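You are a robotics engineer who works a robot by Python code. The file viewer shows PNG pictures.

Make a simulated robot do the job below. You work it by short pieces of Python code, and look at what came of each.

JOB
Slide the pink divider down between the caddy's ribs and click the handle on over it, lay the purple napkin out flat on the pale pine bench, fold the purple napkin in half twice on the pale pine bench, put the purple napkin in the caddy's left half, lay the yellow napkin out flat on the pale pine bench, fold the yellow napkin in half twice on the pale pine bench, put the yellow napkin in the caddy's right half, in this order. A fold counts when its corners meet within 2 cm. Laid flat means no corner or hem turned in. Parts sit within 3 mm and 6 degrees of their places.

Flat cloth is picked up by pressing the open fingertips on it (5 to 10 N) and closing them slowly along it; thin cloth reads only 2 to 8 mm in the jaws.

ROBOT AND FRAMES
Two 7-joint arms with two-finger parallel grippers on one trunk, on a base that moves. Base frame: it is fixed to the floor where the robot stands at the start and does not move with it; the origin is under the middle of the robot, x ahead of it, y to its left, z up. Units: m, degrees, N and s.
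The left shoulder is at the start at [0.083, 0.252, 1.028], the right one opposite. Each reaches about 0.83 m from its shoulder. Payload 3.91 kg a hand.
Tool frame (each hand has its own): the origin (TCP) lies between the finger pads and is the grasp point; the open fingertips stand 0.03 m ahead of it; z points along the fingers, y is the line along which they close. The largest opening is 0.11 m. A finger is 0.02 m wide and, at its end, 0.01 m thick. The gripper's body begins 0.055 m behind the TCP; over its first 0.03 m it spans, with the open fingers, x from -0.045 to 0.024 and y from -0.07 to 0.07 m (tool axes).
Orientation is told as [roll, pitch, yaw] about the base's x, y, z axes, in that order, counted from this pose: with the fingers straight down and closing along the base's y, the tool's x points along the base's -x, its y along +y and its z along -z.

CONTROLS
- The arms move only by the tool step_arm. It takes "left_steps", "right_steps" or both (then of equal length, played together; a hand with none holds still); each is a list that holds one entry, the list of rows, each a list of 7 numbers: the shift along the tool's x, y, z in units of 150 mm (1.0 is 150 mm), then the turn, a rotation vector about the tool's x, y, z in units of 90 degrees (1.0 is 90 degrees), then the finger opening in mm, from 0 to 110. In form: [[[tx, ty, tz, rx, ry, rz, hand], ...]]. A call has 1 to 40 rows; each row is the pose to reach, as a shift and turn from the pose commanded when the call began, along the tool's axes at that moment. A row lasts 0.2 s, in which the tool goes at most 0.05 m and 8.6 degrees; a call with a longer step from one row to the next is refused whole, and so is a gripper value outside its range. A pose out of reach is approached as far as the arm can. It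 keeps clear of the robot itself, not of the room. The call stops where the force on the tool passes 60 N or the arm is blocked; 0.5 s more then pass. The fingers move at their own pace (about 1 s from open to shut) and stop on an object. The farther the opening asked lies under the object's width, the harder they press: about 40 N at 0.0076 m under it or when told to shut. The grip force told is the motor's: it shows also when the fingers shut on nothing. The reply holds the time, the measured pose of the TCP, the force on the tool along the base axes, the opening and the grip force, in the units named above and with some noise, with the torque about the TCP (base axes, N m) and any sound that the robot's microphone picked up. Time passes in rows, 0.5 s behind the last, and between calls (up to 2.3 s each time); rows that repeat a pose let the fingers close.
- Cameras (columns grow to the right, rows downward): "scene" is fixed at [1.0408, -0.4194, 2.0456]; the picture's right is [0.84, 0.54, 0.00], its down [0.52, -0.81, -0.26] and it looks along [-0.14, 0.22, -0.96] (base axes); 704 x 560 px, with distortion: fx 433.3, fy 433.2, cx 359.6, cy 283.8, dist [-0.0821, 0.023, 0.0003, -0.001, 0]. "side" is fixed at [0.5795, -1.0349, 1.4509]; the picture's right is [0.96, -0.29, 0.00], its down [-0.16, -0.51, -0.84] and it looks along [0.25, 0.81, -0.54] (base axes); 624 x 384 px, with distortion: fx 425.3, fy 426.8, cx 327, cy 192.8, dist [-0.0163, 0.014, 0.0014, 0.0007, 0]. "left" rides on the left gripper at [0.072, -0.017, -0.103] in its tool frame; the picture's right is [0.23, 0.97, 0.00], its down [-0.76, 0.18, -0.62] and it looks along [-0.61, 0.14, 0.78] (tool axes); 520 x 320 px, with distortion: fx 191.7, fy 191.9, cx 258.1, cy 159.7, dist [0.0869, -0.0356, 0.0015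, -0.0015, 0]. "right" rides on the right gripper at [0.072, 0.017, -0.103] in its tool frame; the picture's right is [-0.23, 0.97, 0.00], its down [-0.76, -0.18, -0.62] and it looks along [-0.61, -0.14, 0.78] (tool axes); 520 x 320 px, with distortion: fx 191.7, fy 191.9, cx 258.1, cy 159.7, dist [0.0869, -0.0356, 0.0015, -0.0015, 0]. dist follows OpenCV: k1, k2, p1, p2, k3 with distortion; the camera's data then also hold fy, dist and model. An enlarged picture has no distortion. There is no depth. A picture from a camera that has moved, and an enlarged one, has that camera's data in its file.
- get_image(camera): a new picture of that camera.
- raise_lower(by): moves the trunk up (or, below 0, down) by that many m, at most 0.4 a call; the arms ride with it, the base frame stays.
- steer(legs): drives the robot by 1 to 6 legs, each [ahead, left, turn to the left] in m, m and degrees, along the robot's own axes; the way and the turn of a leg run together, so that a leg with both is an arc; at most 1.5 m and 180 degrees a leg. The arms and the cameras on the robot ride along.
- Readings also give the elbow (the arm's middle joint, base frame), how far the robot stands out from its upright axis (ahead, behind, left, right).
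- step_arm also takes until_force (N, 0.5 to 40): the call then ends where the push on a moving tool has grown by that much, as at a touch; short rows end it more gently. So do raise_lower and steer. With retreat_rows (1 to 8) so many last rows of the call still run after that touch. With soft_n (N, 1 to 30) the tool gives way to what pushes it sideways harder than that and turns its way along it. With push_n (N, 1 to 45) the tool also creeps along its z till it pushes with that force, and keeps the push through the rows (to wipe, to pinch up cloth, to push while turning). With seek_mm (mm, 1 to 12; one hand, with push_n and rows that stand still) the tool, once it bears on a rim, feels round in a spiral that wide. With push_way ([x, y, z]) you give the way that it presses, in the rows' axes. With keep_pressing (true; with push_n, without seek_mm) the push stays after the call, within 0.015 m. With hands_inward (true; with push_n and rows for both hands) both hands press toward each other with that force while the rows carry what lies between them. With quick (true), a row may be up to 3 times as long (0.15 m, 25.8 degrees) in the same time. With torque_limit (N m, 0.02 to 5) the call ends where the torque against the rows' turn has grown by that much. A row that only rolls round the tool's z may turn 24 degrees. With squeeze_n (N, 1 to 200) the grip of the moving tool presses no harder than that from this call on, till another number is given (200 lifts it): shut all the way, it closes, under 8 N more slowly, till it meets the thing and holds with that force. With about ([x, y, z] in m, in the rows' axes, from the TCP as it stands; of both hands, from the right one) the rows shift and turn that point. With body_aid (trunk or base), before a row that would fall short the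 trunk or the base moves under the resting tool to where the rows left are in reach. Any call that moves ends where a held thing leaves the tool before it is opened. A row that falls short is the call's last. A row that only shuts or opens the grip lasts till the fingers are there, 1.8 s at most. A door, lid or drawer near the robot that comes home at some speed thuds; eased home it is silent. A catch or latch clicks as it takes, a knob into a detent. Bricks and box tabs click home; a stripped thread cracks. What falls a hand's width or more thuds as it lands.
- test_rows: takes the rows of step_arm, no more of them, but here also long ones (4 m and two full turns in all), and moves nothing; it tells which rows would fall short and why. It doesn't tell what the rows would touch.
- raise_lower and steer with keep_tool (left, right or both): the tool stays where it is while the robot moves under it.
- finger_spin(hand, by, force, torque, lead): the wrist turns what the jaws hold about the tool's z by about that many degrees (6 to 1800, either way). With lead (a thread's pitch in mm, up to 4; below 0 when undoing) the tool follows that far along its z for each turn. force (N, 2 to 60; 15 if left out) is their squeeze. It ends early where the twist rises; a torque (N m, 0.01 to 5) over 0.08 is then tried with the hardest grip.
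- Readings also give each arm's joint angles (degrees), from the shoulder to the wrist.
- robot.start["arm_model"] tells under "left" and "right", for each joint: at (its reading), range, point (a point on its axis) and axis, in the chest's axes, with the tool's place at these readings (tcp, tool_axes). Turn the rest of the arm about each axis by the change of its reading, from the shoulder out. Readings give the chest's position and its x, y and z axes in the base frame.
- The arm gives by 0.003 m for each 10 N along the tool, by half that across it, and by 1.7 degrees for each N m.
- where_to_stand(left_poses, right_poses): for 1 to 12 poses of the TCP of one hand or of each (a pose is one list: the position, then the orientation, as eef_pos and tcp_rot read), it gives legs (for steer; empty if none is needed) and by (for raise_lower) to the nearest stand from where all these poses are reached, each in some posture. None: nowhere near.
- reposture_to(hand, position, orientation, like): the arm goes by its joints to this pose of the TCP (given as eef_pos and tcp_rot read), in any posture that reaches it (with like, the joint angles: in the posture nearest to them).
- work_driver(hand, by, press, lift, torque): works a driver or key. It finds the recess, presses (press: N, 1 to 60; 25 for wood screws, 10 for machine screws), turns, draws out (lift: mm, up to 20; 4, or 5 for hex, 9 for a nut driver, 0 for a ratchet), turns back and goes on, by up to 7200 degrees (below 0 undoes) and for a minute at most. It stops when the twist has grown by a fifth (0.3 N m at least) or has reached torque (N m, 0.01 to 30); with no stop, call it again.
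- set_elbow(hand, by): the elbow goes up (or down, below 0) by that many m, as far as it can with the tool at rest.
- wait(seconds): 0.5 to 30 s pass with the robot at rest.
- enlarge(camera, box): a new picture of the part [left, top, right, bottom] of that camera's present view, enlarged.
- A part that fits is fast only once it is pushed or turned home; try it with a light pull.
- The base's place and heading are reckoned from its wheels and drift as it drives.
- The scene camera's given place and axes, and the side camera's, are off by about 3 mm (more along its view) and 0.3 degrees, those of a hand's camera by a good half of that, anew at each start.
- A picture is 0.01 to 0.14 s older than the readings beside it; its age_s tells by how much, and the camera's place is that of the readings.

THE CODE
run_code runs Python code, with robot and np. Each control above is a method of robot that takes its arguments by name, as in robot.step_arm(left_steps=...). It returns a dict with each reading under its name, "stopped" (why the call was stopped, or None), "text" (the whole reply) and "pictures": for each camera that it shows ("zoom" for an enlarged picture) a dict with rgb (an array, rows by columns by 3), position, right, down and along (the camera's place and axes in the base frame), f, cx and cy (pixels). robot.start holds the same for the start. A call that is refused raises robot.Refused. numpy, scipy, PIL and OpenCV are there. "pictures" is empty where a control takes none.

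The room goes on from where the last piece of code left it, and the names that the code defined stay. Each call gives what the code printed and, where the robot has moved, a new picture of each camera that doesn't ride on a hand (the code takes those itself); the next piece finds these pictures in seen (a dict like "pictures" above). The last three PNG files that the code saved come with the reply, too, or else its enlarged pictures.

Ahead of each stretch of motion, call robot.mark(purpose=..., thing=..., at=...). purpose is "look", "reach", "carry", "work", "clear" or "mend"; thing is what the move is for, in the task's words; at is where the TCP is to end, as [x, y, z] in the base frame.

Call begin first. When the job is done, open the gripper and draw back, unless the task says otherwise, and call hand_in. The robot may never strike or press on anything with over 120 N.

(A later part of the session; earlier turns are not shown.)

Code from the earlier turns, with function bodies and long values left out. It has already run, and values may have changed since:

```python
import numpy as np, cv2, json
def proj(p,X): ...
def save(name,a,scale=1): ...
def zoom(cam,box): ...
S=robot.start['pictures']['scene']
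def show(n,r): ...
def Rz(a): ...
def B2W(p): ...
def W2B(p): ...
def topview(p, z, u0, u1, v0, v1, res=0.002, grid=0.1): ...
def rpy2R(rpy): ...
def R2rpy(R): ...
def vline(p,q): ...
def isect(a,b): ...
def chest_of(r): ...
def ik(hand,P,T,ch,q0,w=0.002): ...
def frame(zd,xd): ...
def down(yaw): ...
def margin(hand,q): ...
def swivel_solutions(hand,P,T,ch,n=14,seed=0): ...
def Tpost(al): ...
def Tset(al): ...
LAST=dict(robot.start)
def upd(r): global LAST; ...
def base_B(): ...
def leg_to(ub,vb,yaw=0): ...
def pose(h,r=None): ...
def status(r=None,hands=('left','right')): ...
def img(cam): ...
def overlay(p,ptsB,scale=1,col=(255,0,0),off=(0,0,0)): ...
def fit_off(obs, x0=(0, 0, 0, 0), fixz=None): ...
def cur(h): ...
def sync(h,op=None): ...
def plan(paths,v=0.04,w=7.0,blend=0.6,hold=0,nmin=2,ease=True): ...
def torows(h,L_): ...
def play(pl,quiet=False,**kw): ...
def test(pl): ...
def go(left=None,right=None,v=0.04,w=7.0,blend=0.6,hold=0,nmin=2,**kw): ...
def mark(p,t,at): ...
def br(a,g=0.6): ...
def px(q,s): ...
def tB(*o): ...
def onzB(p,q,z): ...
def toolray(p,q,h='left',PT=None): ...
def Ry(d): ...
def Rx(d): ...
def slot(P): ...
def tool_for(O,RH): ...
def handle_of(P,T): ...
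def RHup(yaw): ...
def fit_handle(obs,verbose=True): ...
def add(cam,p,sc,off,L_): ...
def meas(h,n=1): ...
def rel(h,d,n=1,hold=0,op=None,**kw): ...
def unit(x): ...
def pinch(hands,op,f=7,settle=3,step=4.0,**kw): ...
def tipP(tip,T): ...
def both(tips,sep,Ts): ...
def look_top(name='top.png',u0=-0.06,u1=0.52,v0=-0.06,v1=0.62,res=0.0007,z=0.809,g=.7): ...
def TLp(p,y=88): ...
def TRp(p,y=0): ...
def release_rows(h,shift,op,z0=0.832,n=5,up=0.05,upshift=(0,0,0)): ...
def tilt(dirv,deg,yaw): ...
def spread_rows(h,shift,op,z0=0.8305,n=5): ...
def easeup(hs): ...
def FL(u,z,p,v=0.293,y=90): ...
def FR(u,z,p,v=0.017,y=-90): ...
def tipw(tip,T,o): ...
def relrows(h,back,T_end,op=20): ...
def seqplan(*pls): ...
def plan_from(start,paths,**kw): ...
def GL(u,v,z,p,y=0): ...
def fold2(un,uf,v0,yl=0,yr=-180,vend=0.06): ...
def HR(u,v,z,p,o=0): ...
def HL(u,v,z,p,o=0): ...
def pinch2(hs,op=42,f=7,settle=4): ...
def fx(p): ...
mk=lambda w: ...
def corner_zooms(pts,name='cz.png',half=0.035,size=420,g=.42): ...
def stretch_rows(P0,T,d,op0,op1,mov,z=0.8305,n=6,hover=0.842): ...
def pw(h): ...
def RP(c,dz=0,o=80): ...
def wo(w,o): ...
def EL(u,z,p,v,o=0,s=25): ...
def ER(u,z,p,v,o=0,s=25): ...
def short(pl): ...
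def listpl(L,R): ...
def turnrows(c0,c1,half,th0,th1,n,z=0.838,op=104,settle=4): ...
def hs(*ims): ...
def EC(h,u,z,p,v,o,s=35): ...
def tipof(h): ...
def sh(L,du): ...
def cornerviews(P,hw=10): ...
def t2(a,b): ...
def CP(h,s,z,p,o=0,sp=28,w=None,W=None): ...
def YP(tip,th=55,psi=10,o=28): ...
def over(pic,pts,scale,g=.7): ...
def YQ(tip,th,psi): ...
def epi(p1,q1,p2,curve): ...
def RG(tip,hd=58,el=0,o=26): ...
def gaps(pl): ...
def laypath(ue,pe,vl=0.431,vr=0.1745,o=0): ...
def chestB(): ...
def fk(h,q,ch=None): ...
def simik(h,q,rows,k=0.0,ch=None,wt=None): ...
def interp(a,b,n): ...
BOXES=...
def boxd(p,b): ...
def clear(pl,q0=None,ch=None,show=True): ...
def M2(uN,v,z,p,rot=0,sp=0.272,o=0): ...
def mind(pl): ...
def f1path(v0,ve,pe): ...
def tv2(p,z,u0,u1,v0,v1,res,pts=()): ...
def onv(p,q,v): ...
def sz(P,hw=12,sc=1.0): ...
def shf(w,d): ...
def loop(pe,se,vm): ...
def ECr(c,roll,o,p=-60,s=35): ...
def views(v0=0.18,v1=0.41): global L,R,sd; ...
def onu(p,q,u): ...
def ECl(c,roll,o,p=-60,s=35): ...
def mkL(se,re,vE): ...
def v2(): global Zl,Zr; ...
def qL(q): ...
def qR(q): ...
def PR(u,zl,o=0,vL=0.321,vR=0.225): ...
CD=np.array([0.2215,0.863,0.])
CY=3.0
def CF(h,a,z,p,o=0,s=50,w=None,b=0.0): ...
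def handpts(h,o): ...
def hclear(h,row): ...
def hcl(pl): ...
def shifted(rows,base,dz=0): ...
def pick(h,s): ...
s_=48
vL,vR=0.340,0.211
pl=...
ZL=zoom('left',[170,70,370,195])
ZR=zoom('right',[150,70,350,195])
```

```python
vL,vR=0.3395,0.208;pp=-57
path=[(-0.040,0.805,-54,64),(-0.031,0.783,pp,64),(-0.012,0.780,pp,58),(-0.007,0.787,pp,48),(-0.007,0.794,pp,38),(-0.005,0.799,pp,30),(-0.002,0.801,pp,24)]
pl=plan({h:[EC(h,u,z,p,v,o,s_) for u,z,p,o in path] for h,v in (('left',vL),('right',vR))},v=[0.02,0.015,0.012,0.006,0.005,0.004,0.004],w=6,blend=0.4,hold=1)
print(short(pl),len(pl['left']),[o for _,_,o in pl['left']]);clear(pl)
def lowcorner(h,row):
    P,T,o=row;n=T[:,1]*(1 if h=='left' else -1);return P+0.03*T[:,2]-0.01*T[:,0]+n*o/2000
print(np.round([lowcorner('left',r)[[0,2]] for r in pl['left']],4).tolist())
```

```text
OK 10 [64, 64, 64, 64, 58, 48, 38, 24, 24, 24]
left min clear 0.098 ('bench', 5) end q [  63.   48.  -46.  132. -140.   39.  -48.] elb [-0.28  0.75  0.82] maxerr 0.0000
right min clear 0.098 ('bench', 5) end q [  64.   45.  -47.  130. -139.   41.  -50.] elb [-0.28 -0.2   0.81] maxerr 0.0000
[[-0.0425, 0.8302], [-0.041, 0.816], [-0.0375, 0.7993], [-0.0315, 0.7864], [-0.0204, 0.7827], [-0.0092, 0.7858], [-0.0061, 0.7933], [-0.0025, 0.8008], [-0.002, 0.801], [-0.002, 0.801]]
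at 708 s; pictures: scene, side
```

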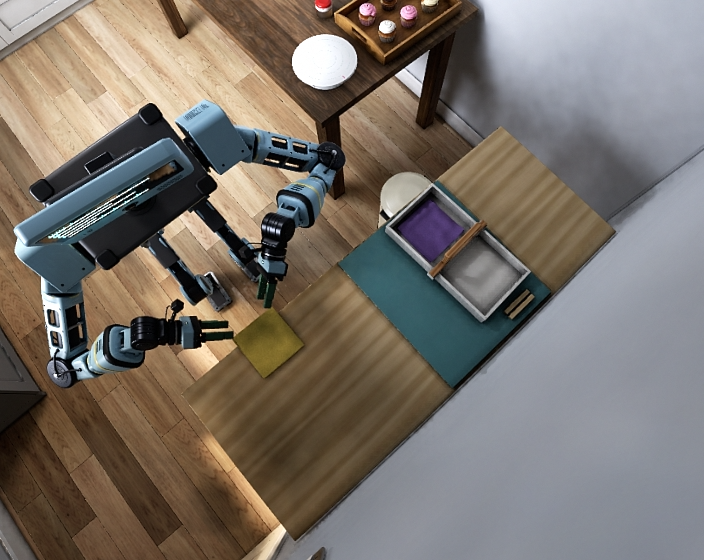

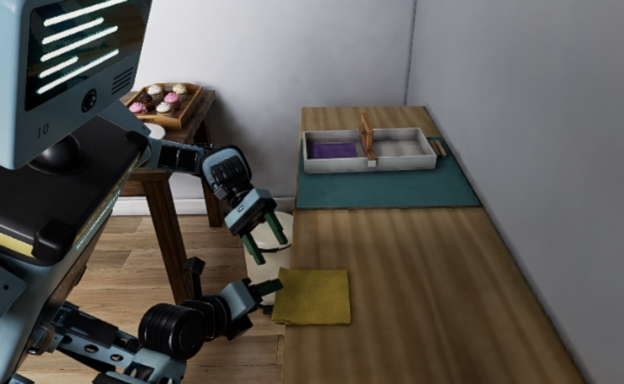

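```python
mark('reach','yellow napkin',(pl['left'][-1][0]+pl['right'][-1][0])/2)
r=play(pl)
for h in ('left','right'): print(h,lowcorner(h,(*pose(h),LAST[h+'_opening']*1000)))
views(0.17,0.39)
```

```text
left [-0.0192  0.3538  0.8229] [-66.   24.   46.8] F [-0.5 -0.1 -0.1] M [-0.01 -0.04  0.  ] open 0.0234 grip 0.1 q [  63.   48.  -46.  131. -139.   40.  -49.] elb [-0.28  0.75  0.82]
right [-0.0193  0.1901  0.8218] [ 66.   24.2 -47.2] F [-0.3 -1.2  0.9] M [ 0.    0.02 -0.01] open 0.0239 grip 0.1 q [  63.   45.  -46.  130. -139.   41.  -50.] elb [-0.28 -0.2   0.81]
stopped None base [-0.501  0.271 -0.563] chest [-0.434  0.271  1.036] t 709.7
["left joints allow a turn about the tool's z of: [160.0, -230.0]", "right joints allow a turn about the tool's z of: [210.0, -160.0]", 'stops so far: 1']
left [-0.0028  0.3382  0.7979]
right [-0.003   0.2057  0.7966]
at 710 s; pictures: scene, side, c.png, b.png, a.png
```

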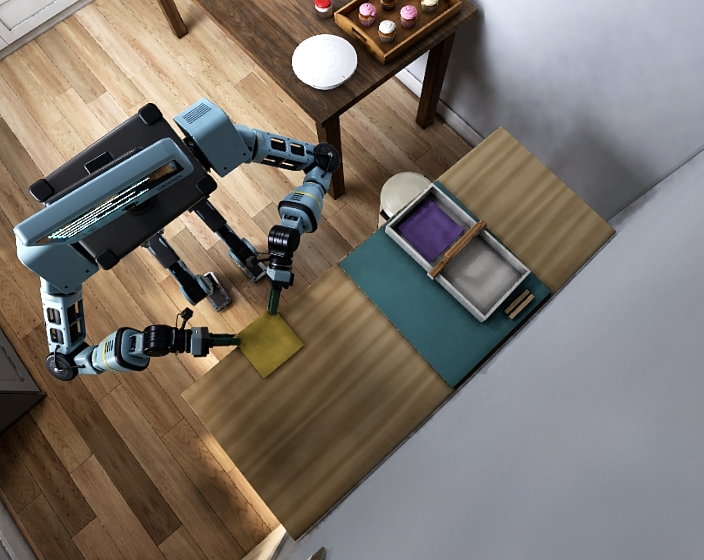

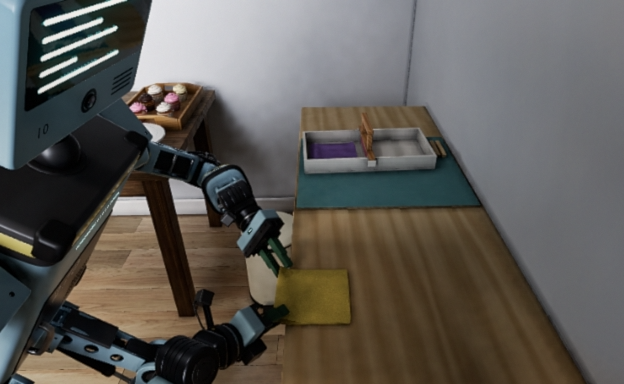

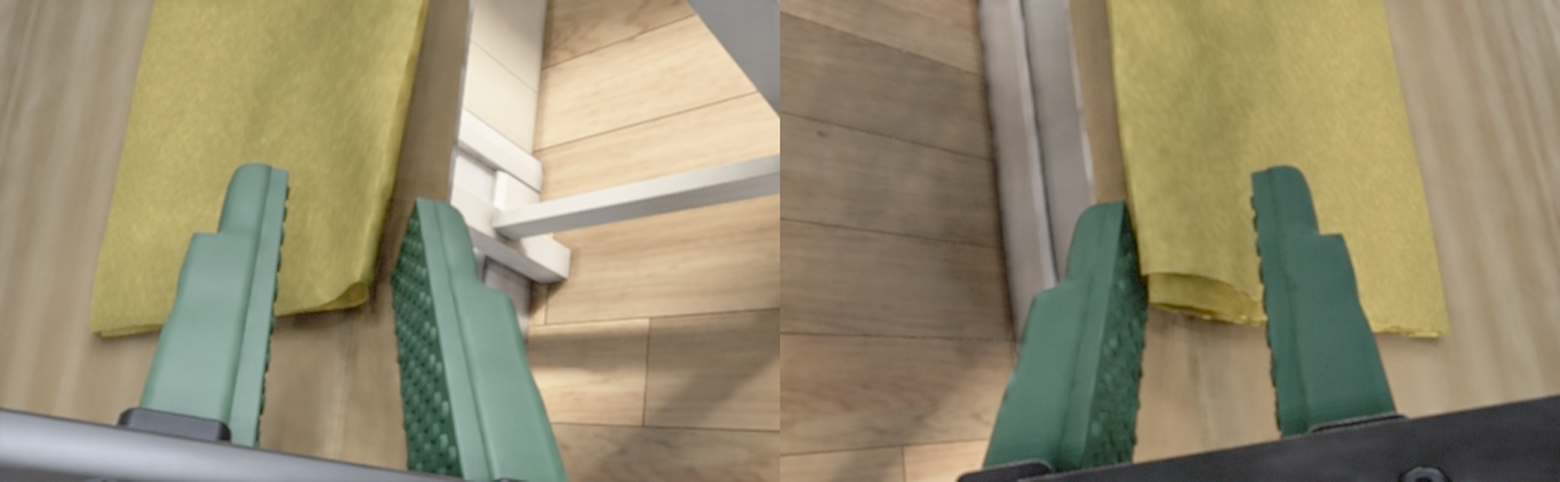

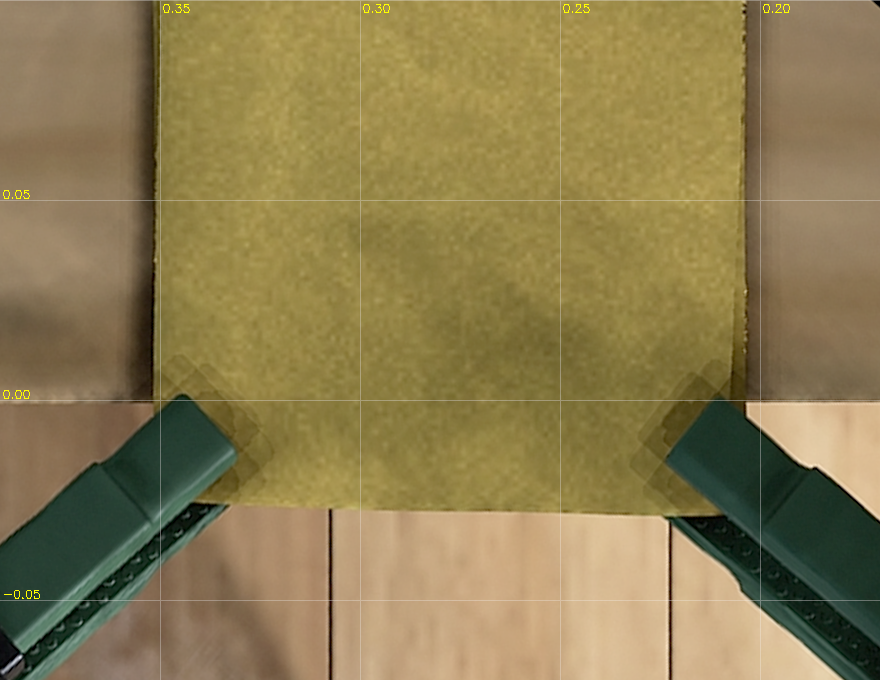

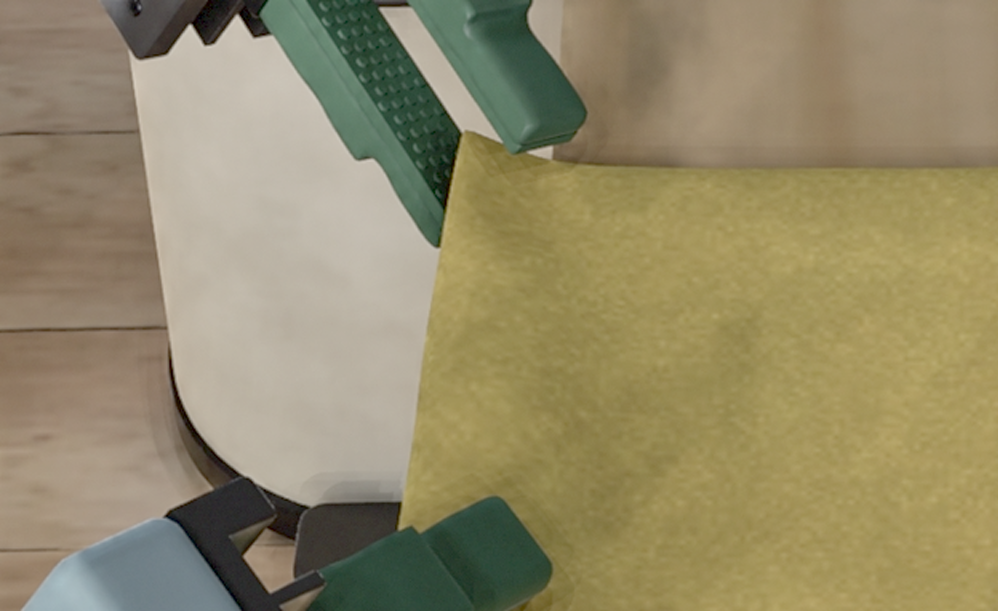

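```python
pl={}
for h,d in (('left',[-0.001,-0.0,0.0005]),('right',[-0.001,0.001,0.0015])):
    P,T,o=cur(h);pl[h]=[(P+np.array(d),T,14),(P+np.array(d),T,0),(P+np.array(d),T,0)]
r=play(pl)
views(0.17,0.39)
```

```text
left [-0.0208  0.3547  0.8241] [-66.   24.   47.4] F [-0.2  0.8  0.2] M [-0.02 -0.03  0.  ] open 0.0026 grip 40.2 q [  62.   48.  -46.  132. -140.   40.  -48.] elb [-0.28  0.75  0.82]
right [-0.0201  0.1924  0.8255] [ 66.   24.2 -47.2] F [ 0.8 -0.1  0.8] M [-0.01 -0.02 -0.01] open 0.0036 grip 40.7 q [  63.   44.  -46.  130. -139.   42.  -50.] elb [-0.28 -0.2   0.81]
stopped None base [-0.501  0.271 -0.563] chest [-0.434  0.271  1.036] t 710.6
["left joints allow a turn about the tool's z of: [160.0, -230.0]", "right joints allow a turn about the tool's z of: [210.0, -160.0]", 'stops so far: 1']
at 711 s; pictures: scene, side, c.png, b.png, a.png
```

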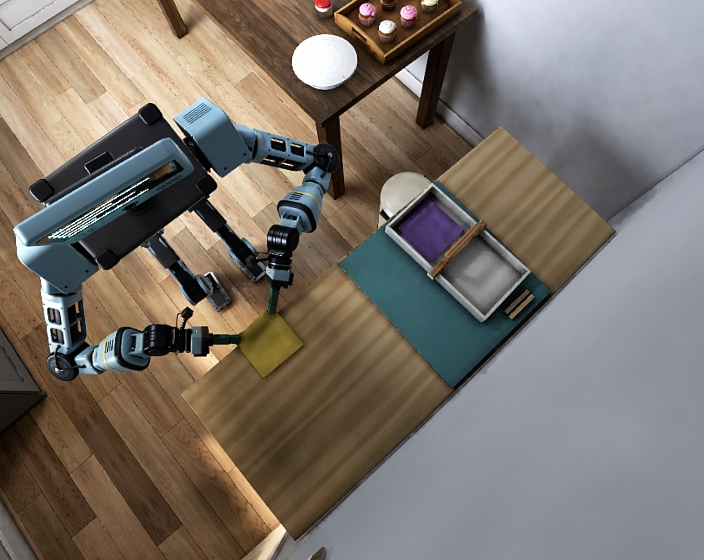

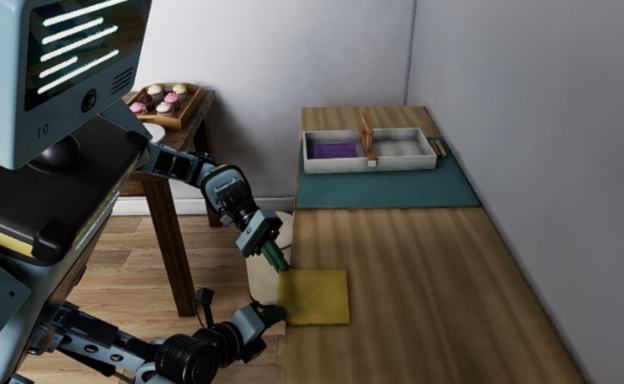

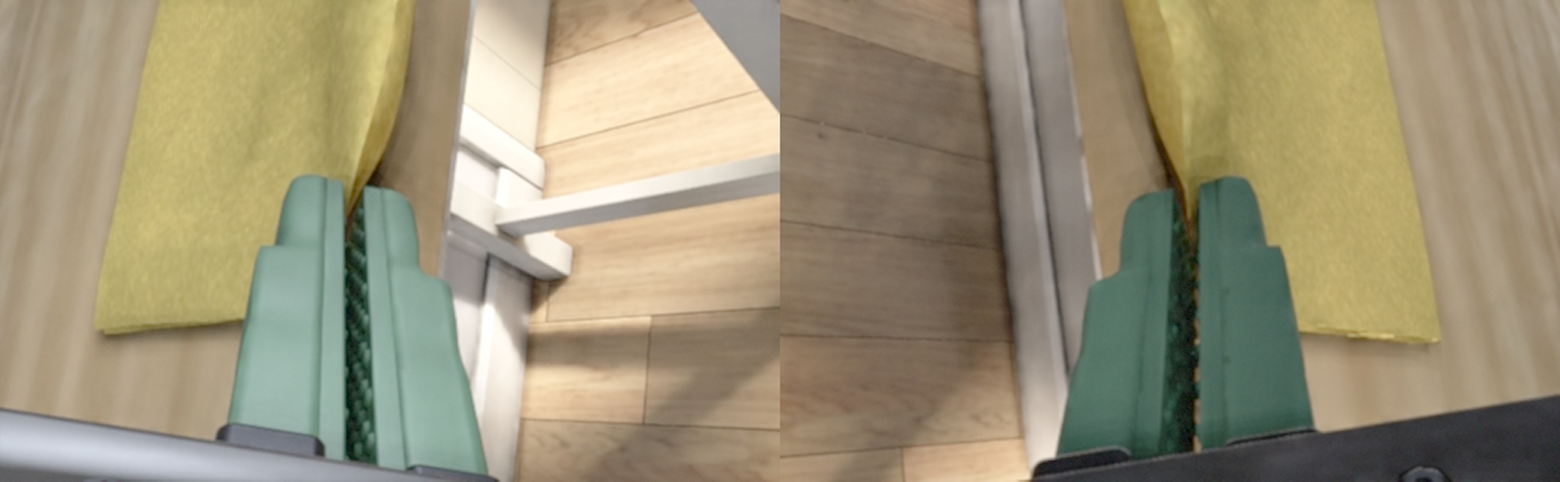

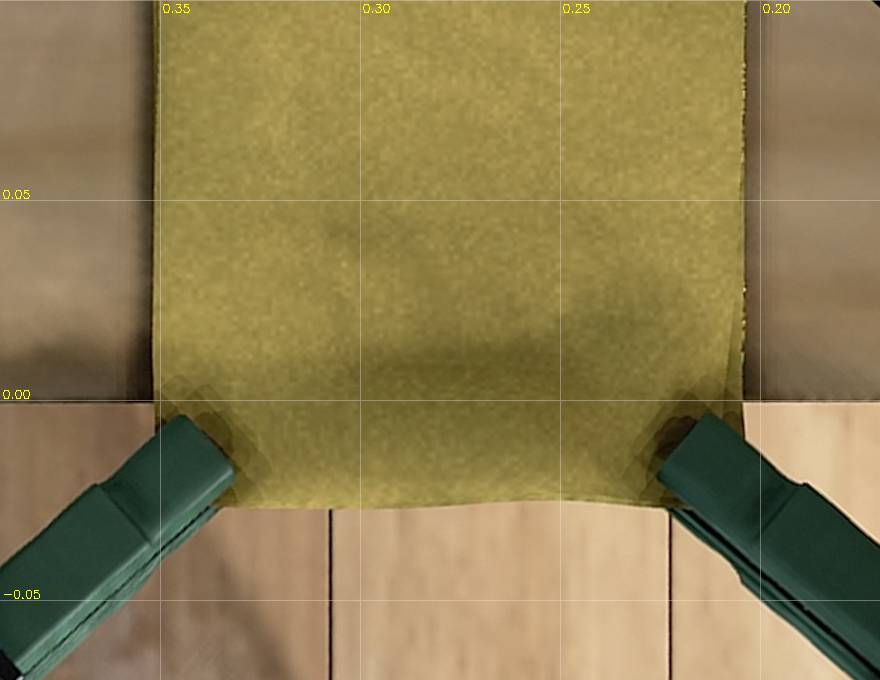

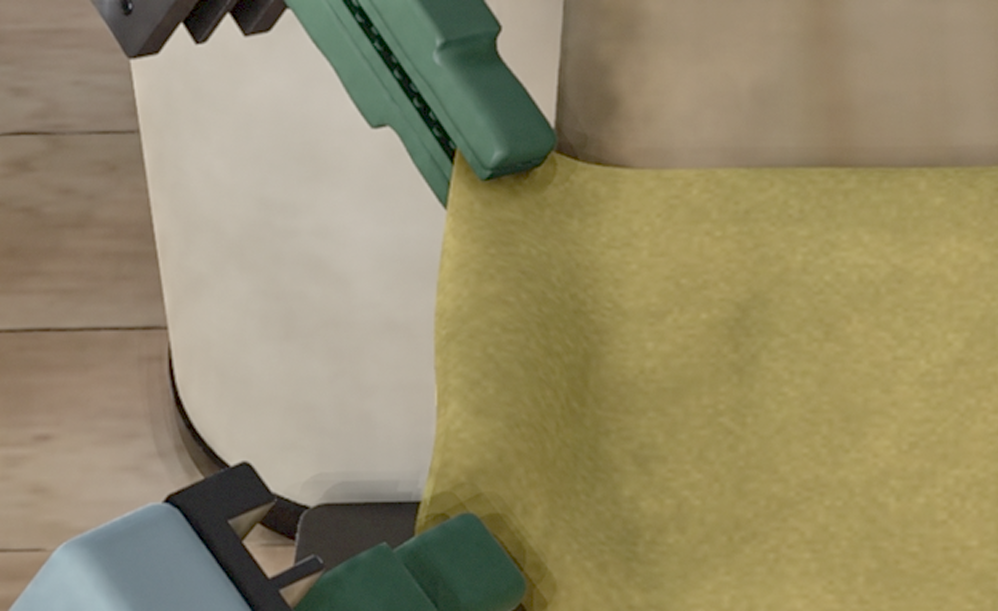

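```python
tl,tr=tipof('left'),tipof('right');print(tl,tr)
vl,vr=tl[1],tr[1];hw=(vl-vr)/2;print(hw)
path=[(0.0,0.86,-54),(0.015,0.91,-48),(0.04,0.955,-44),(0.06,0.975,-42)]
pl=plan({'left':[EL(u,z,p,vl,0,s_) for u,z,p in path],'right':[ER(u,z,p,vr,0,s_) for u,z,p in path]},v=0.022,w=6)
print(short(pl),gaps(pl));clear(pl)
mark('carry','yellow napkin',(pl['left'][-1][0]+pl['right'][-1][0])/2)
r=play(pl)
sd=img('side');save('a.png',br(sz([0.07,0.275,0.915],55)['rgb'],.55),1.4)
L=img('left');R=img('right');save('c.png',hs(L['rgb'],R['rgb']),1.5)
```

```text
[-0.0027  0.3328  0.8156] [-0.0027  0.2157  0.8166]
0.05855869393641143
OK [0.126 0.126 0.126 0.126 0.126 0.126 0.126 0.126 0.126 0.126 0.126]
left min clear 0.104 ('bench', 0) end q [  95.   40.  -41.  118. -106.   65.  -44.] elb [-0.17  0.72  0.91] maxerr 0.0000
right min clear 0.105 ('bench', 0) end q [  95.   36.  -41.  117. -107.   67.  -44.] elb [-0.17 -0.16  0.9 ] maxerr 0.0000
left [0.0477 0.3554 0.988 ] [-53.2  33.4  53.3] F [-0.8 -0.3  0.5] M [0.   0.   0.01] open 0.0022 grip 40.0 q [  96.   40.  -42.  118. -105.   64.  -44.] elb [-0.17  0.72  0.91]
right [0.0484 0.1928 0.9876] [ 52.9  33.8 -53.7] F [-0.2 -0.1 -1. ] M [ 0.01 -0.02  0.03] open 0.0035 grip 40.1 q [  95.   36.  -41.  116. -107.   67.  -44.] elb [-0.17 -0.16  0.9 ]
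stopped None base [-0.501  0.271 -0.563] chest [-0.433  0.27   1.035] t 713.5
["left joints allow a turn about the tool's z of: [130.0, -240.0]", "right joints allow a turn about the tool's z of: [240.0, -130.0]", 'stops so far: 1']
at 715 s; pictures: scene, side, a.png, c.png
```

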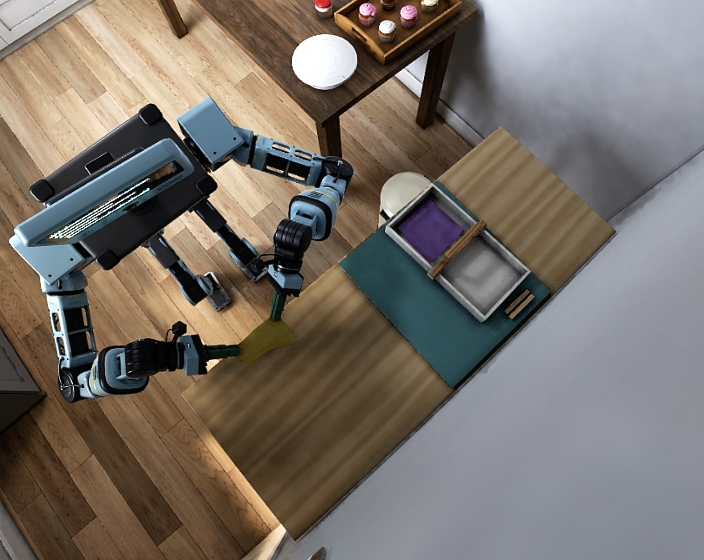

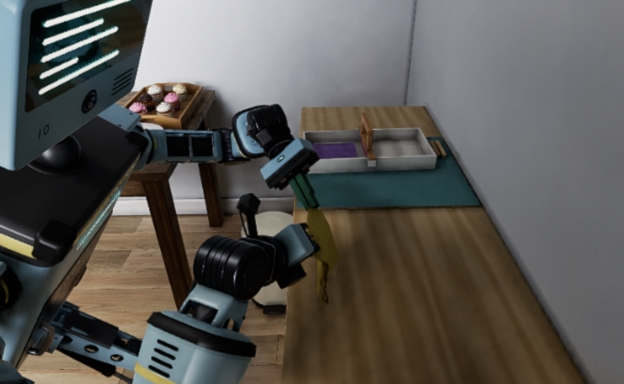

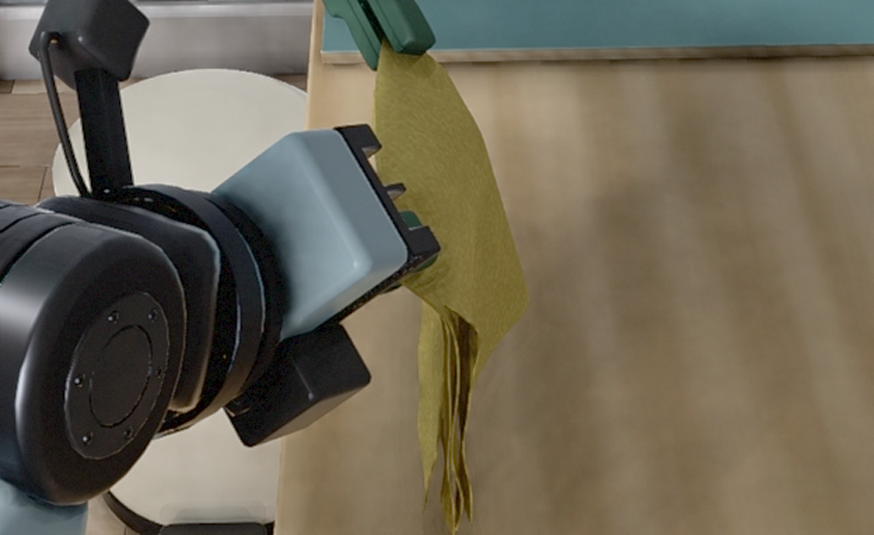

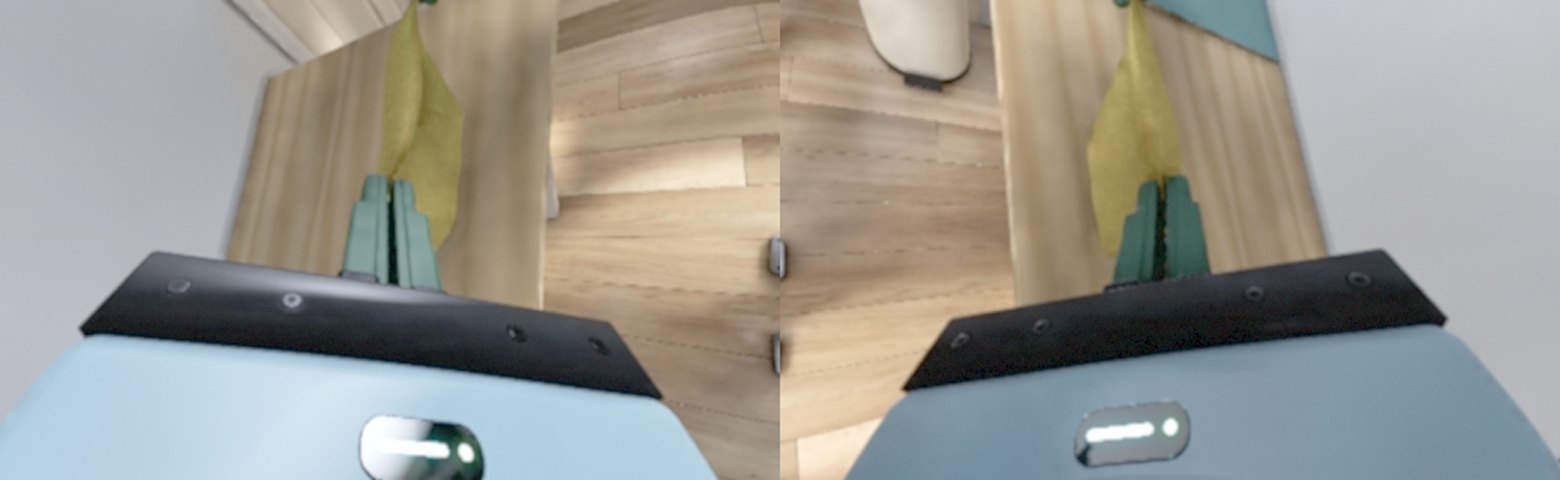

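```python
Z=sz([0.07,0.275,0.915],55);im=br(Z['rgb'],.55).copy()
P,T=pose('right');X=P+handpts('right',3)@T.T
c=proj(Z,[B2W(x) for x in X])
im=cv2.resize(im,None,fx=1.4,fy=1.4,interpolation=cv2.INTER_CUBIC)
for x,y in c: cv2.circle(im,(int((x+.5)*1.4),int((y+.5)*1.4)),1,(255,0,0),-1)
save('a.png',im,1)
Z2=sz([0.078,0.205,0.865],16);save('b.png',br(Z2['rgb'],.45),1.4)
p=look_top('top.png',u0=-0.02,u1=0.18,v0=0.15,v1=0.40,res=0.0003,z=0.9)
```

```text
at 715 s; pictures: a.png, b.png, top.png
```

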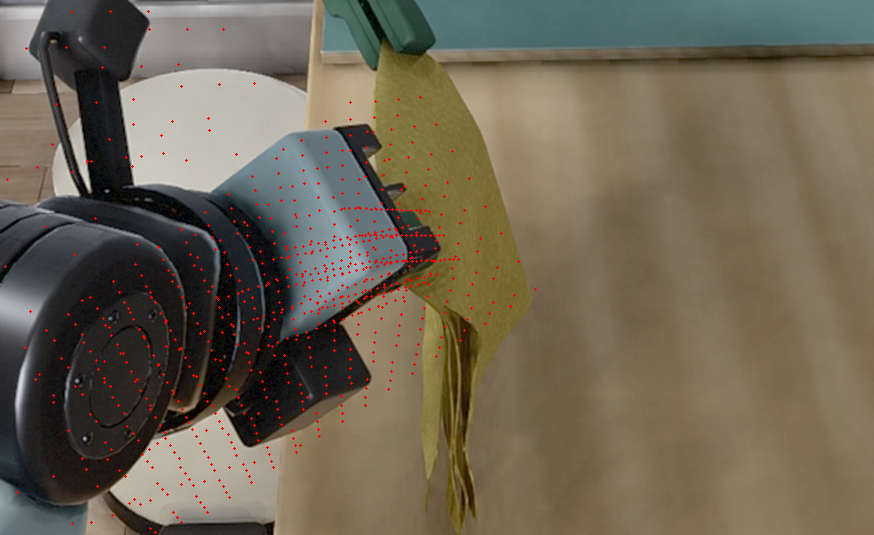

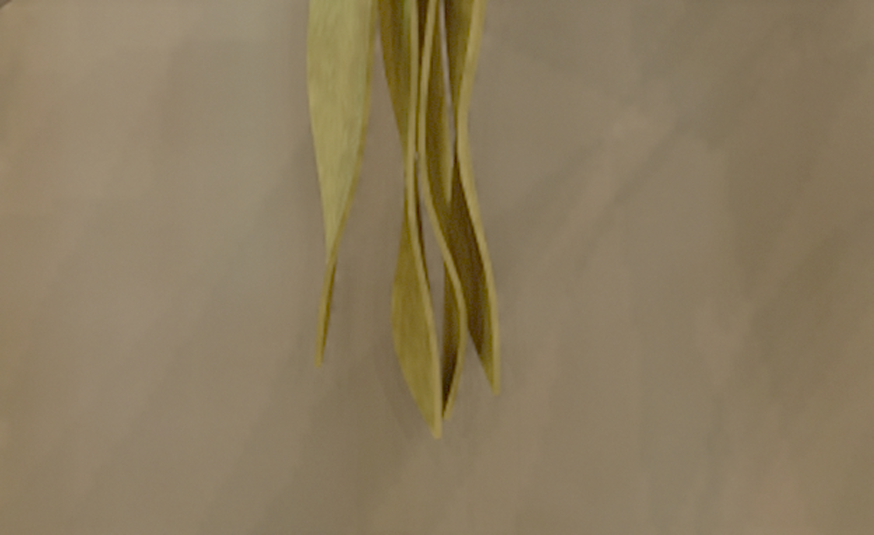

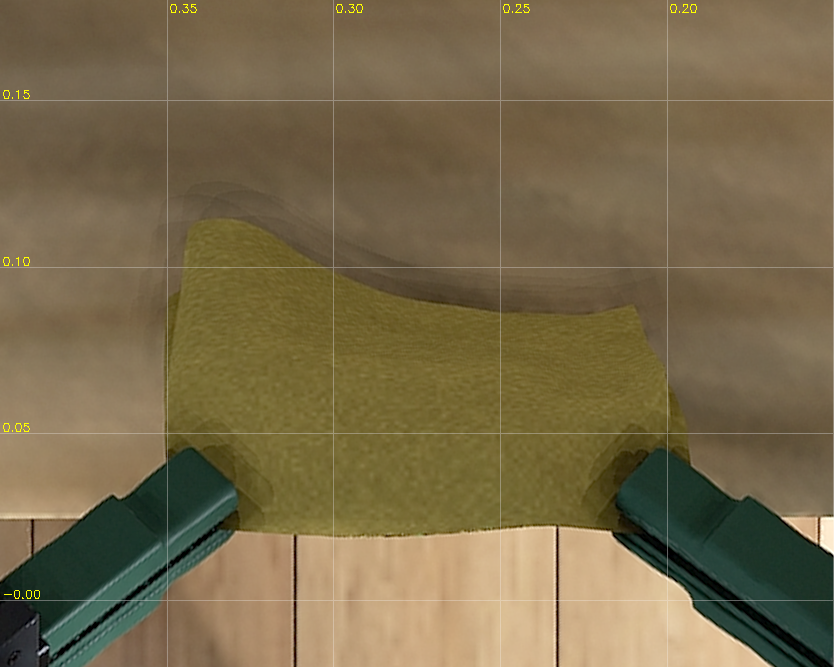

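```python
BOXES['table']=([-1.0,0.93,0.6],[-0.23,1.6,0.86])
C_,A_=chestB();u_,v_,y_=base_B()
def laypath(h): return [CF(h,0.14,1.03,-44,0,s_,b=-0.06),CF(h,0.145,0.99,-46,0,s_),CF(h,0.145,0.935,-50,0,s_),CF(h,0.10,0.905,-52,0,s_),CF(h,0.063,0.868,-52,0,s_),CF(h,0.063,0.88,-52,20,s_,hw+0.03)]
for base,dzz in (((-0.27,0.6,0),0.08),((-0.27,0.6,0),0.12),((-0.30,0.6,0),0.12),((-0.30,0.58,10),0.10),((-0.33,0.56,18),0.10)):
    Rr=Rz(np.radians(base[2]-y_));f=lambda P:Rr@(P-np.array([u_,v_,0]))+np.array([base[0],base[1],dzz])
    st={h:[(f(cur(h)[0]),Rr@cur(h)[1],0)] for h in ('left','right')}
    ly=plan_from(st,{h:laypath(h) for h in st},v=0.03)
    print(base,dzz,np.round(st['left'][0][0],3));clear(ly,None,(f(C_),Rr@A_))
    print('   ',short({h:shifted(ly[h],base,dzz) for h in ly}))
```

```text
(-0.27, 0.6, 0) 0.08 [0.277 0.689 1.07 ]
left min clear 0.085 ('table', 17) end q [  37.   67.   -6.  102.  -60.   45. -121.] elb [-0.15  1.16  0.97] maxerr 0.0000
right min clear 0.029 ('bench', 17) end q [  82.    7.  -64.   97. -151.   46.  -41.] elb [0.07 0.33 0.89] maxerr 0.0000
    OK
(-0.27, 0.6, 0) 0.12 [0.277 0.689 1.11 ]
left min clear 0.096 ('handle', 15) end q [  36.   64.   -9.   99.  -60.   45. -126.] elb [-0.15  1.15  0.99] maxerr 0.0000
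right min clear 0.050 ('bench', 17) end q [  77.    6.  -63.   93. -152.   41.  -44.] elb [0.05 0.34 0.91] maxerr 0.0000
    OK
(-0.3, 0.6, 0) 0.12 [0.247 0.689 1.11 ]
left min clear 0.088 ('table', 16) end q [  46.   60.  -14.   93.  -64.   48. -125.] elb [-0.15  1.14  0.98] maxerr 0.0000
right min clear 0.060 ('bench', 17) end q [  79.    5.  -62.   87. -147.   39.  -50.] elb [0.03 0.35 0.92] maxerr 0.0000
    OK
(-0.3, 0.58, 10) 0.1 [0.223 0.763 1.09 ]
left min clear 0.057 ('table', 16) end q [  68.   47.  -26.   83.  -72.   58. -122.] elb [-0.15  1.1   0.94] maxerr 0.0000
right min clear 0.038 ('bench', 16) end q [  78.   14.  -58.   97. -154.   44.  -40.] elb [0.07 0.33 0.9 ] maxerr 0.0000
    OK
(-0.33, 0.56, 18) 0.1 [0.162 0.814 1.09 ]
left min clear 0.068 ('table', 15) end q [  84.   31.  -33.   61.  -76.   66. -129.] elb [-0.15  1.05  0.95] maxerr 0.0000
right min clear 0.041 ('bench', 16) end q [  77.   20.  -53.   98. -154.   44.  -38.] elb [0.07 0.33 0.9 ] maxerr 0.0000
    OK
at 715 s; pictures: scene, side
```

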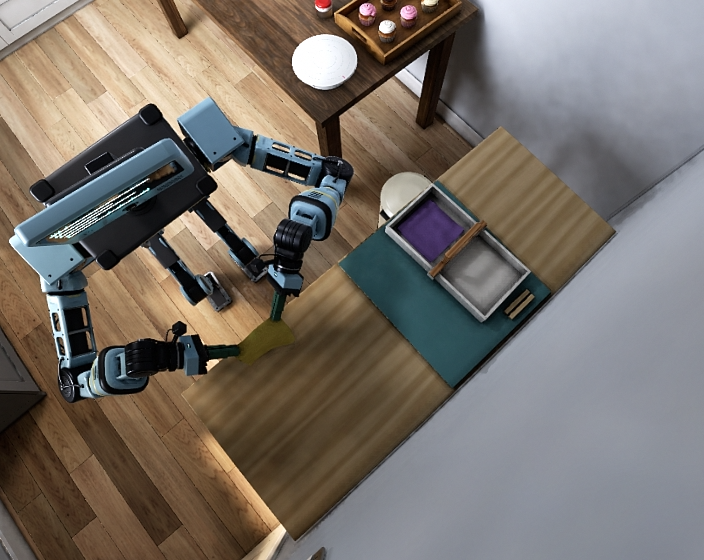

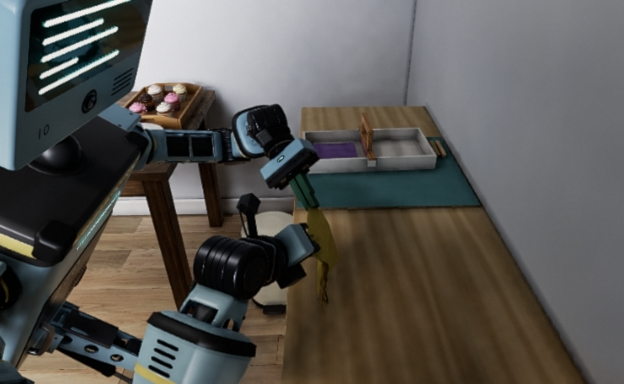

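```python
mark('carry','yellow napkin',[0.26,0.60,1.11])
r=upd(robot.raise_lower(by=0.12));sync('left');sync('right');status()
if not r['stopped']:
    r=upd(robot.steer(legs=[leg_to(-0.29,0.6,0)]));sync('left');sync('right');status()
print(tipof('left'),tipof('right'),np.round(chestB()[1],2))
L=img('left');R=img('right');save('c.png',hs(L['rgb'],R['rgb']),1.5)
```

```text
left [0.0475 0.3546 1.1071] [-52.6  33.9  53.6] F [0.9 0.4 0. ] M [ 0.03 -0.02  0.01] open 0.0022 grip 40.4 q [  88.   38.  -42.  113. -104.   65.  -47.] elb [-0.18  0.71  1.03]
right [0.047  0.1943 1.1057] [ 52.9  33.7 -53.6] F [ 0.5 -0.5 -0.1] M [-0.03 -0.04  0.02] open 0.0035 grip 39.9 q [  89.   35.  -42.  112. -106.   66.  -47.] elb [-0.18 -0.16  1.03]
stopped None base [-0.501  0.271 -0.563] chest [-0.455  0.271  1.148] t 717.4
left [0.2637 0.6794 1.1075] [-52.8  33.9  54.2] F [-0.3  0.2 -0.1] M [ 0.02 -0.03 -0.03] open 0.0022 grip 40.0 q [  88.   38.  -42.  113. -104.   65.  -47.] elb [0.04 1.03 1.03]
right [0.2672 0.519  1.1064] [ 53.   33.7 -52.8] F [-0.4  0.5 -0.4] M [-0.01  0.01 -0.02] open 0.0035 grip 40.1 q [  89.   35.  -42.  112. -106.   66.  -47.] elb [0.04 0.16 1.03]
stopped None base [-0.283  0.589 -0.363] chest [-0.237  0.591  1.15 ] t 721.6
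[0.2771 0.6572 1.0924] [0.2802 0.5414 1.0914] [[ 0.89  0.    0.45]
 [-0.    1.   -0.  ]
 [-0.45  0.    0.89]]
at 722 s; pictures: scene, side, c.png
```

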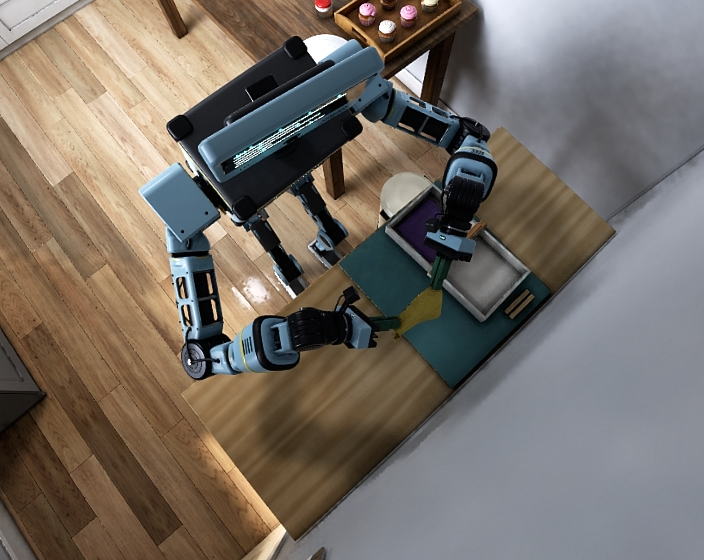

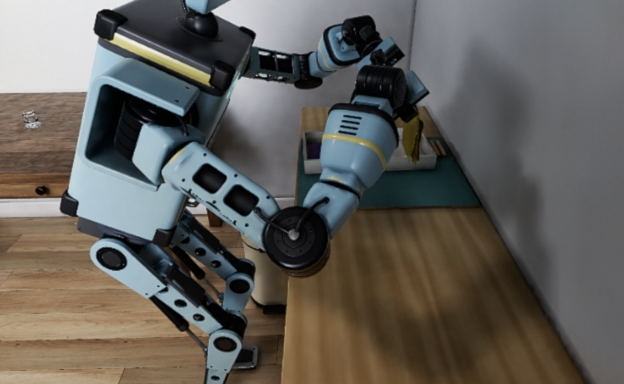

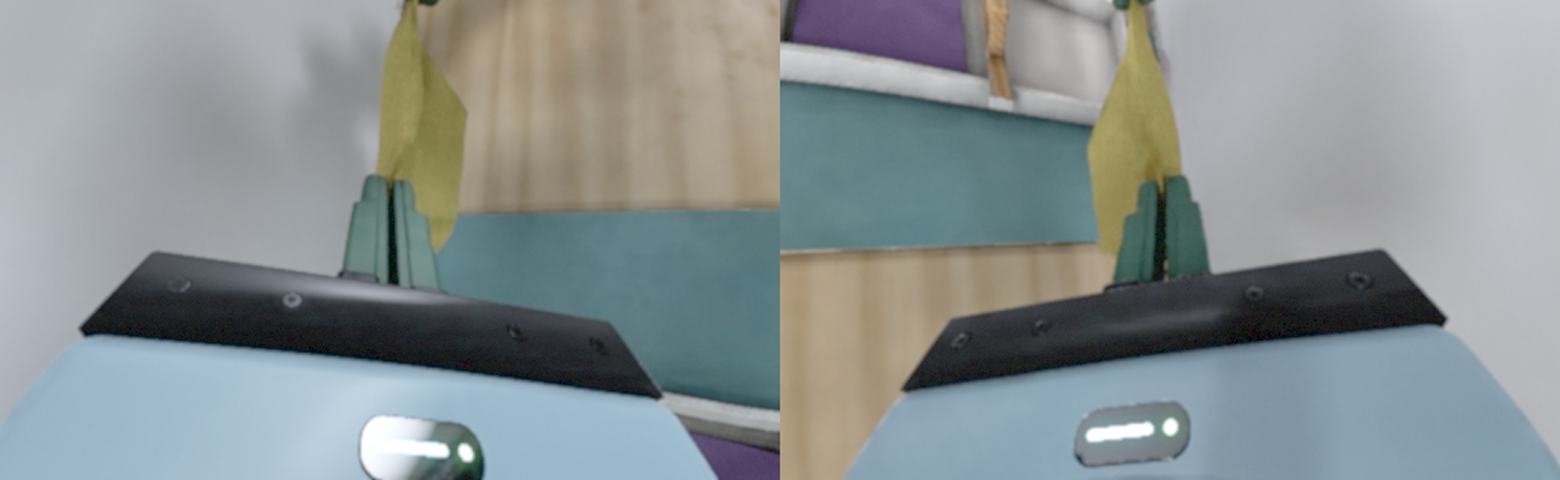

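```python
for q in ((320,365),(437,437),(448,420),(497,392)): print(onv(Z2,px(q,1.4),0.205))
def over2(Z,pts,sc=1.0,g=.55):
    im=cv2.resize(br(Z['rgb'],g).copy(),None,fx=sc,fy=sc,interpolation=cv2.INTER_CUBIC)
    for x,y in proj(Z,[B2W(x) for x in pts]): cv2.circle(im,(int(round((x+.5)*sc-.5)),int(round((y+.5)*sc-.5))),2,(255,0,0),-1)
    return im
def fingerpts(h):
    P,T=pose(h);o=LAST[h+'_opening']/2
    return [P+T@np.array([x,s*(o+y),0.03]) for x in (-.01,.01) for s in (1,-1) for y in (0,0.01)]
def cadpts():
    Rc=Rz(np.radians(CY));return [CD+Rc@np.array(x) for x in [(0.19,0.093,0.848),(0.19,-0.093,0.848),(0.198,0.101,0.848),(0.198,-0.101,0.848),(-0.19,0.093,0.848),(-0.19,-0.093,0.848),(-0.198,-0.101,0.848),(0.008,-0.118,0.856),(-0.008,-0.118,0.856),(0.008,0.118,0.856),(0.011,-0.072,0.92),(-0.011,-0.072,0.92),(0.011,0.072,0.92),(-0.011,0.072,0.92)]]
c=proj(S,[B2W([0.28,0.6,1.09])])[0];Za=zoom('scene',[c[0]-45,c[1]-36,c[0]+45,c[1]+36]);save('a.png',over2(Za,fingerpts('left')+fingerpts('right'),1.4),1)
c=proj(S,[B2W([0.22,0.863,0.85])])[0];Zb=zoom('scene',[c[0]-90,c[1]-72,c[0]+90,c[1]+72]);save('b.png',over2(Zb,cadpts(),1.4),1)
Zc=zoom('right',[0,0,260,110]);save('c.png',over2(Zc,cadpts(),2.4),1)
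```

```text
[0.0635 0.205  0.8519]
[0.0765 0.205  0.8401]
[0.0778 0.205  0.8428]
[0.0833 0.205  0.8472]
at 722 s; pictures: a.png, b.png, c.png
```

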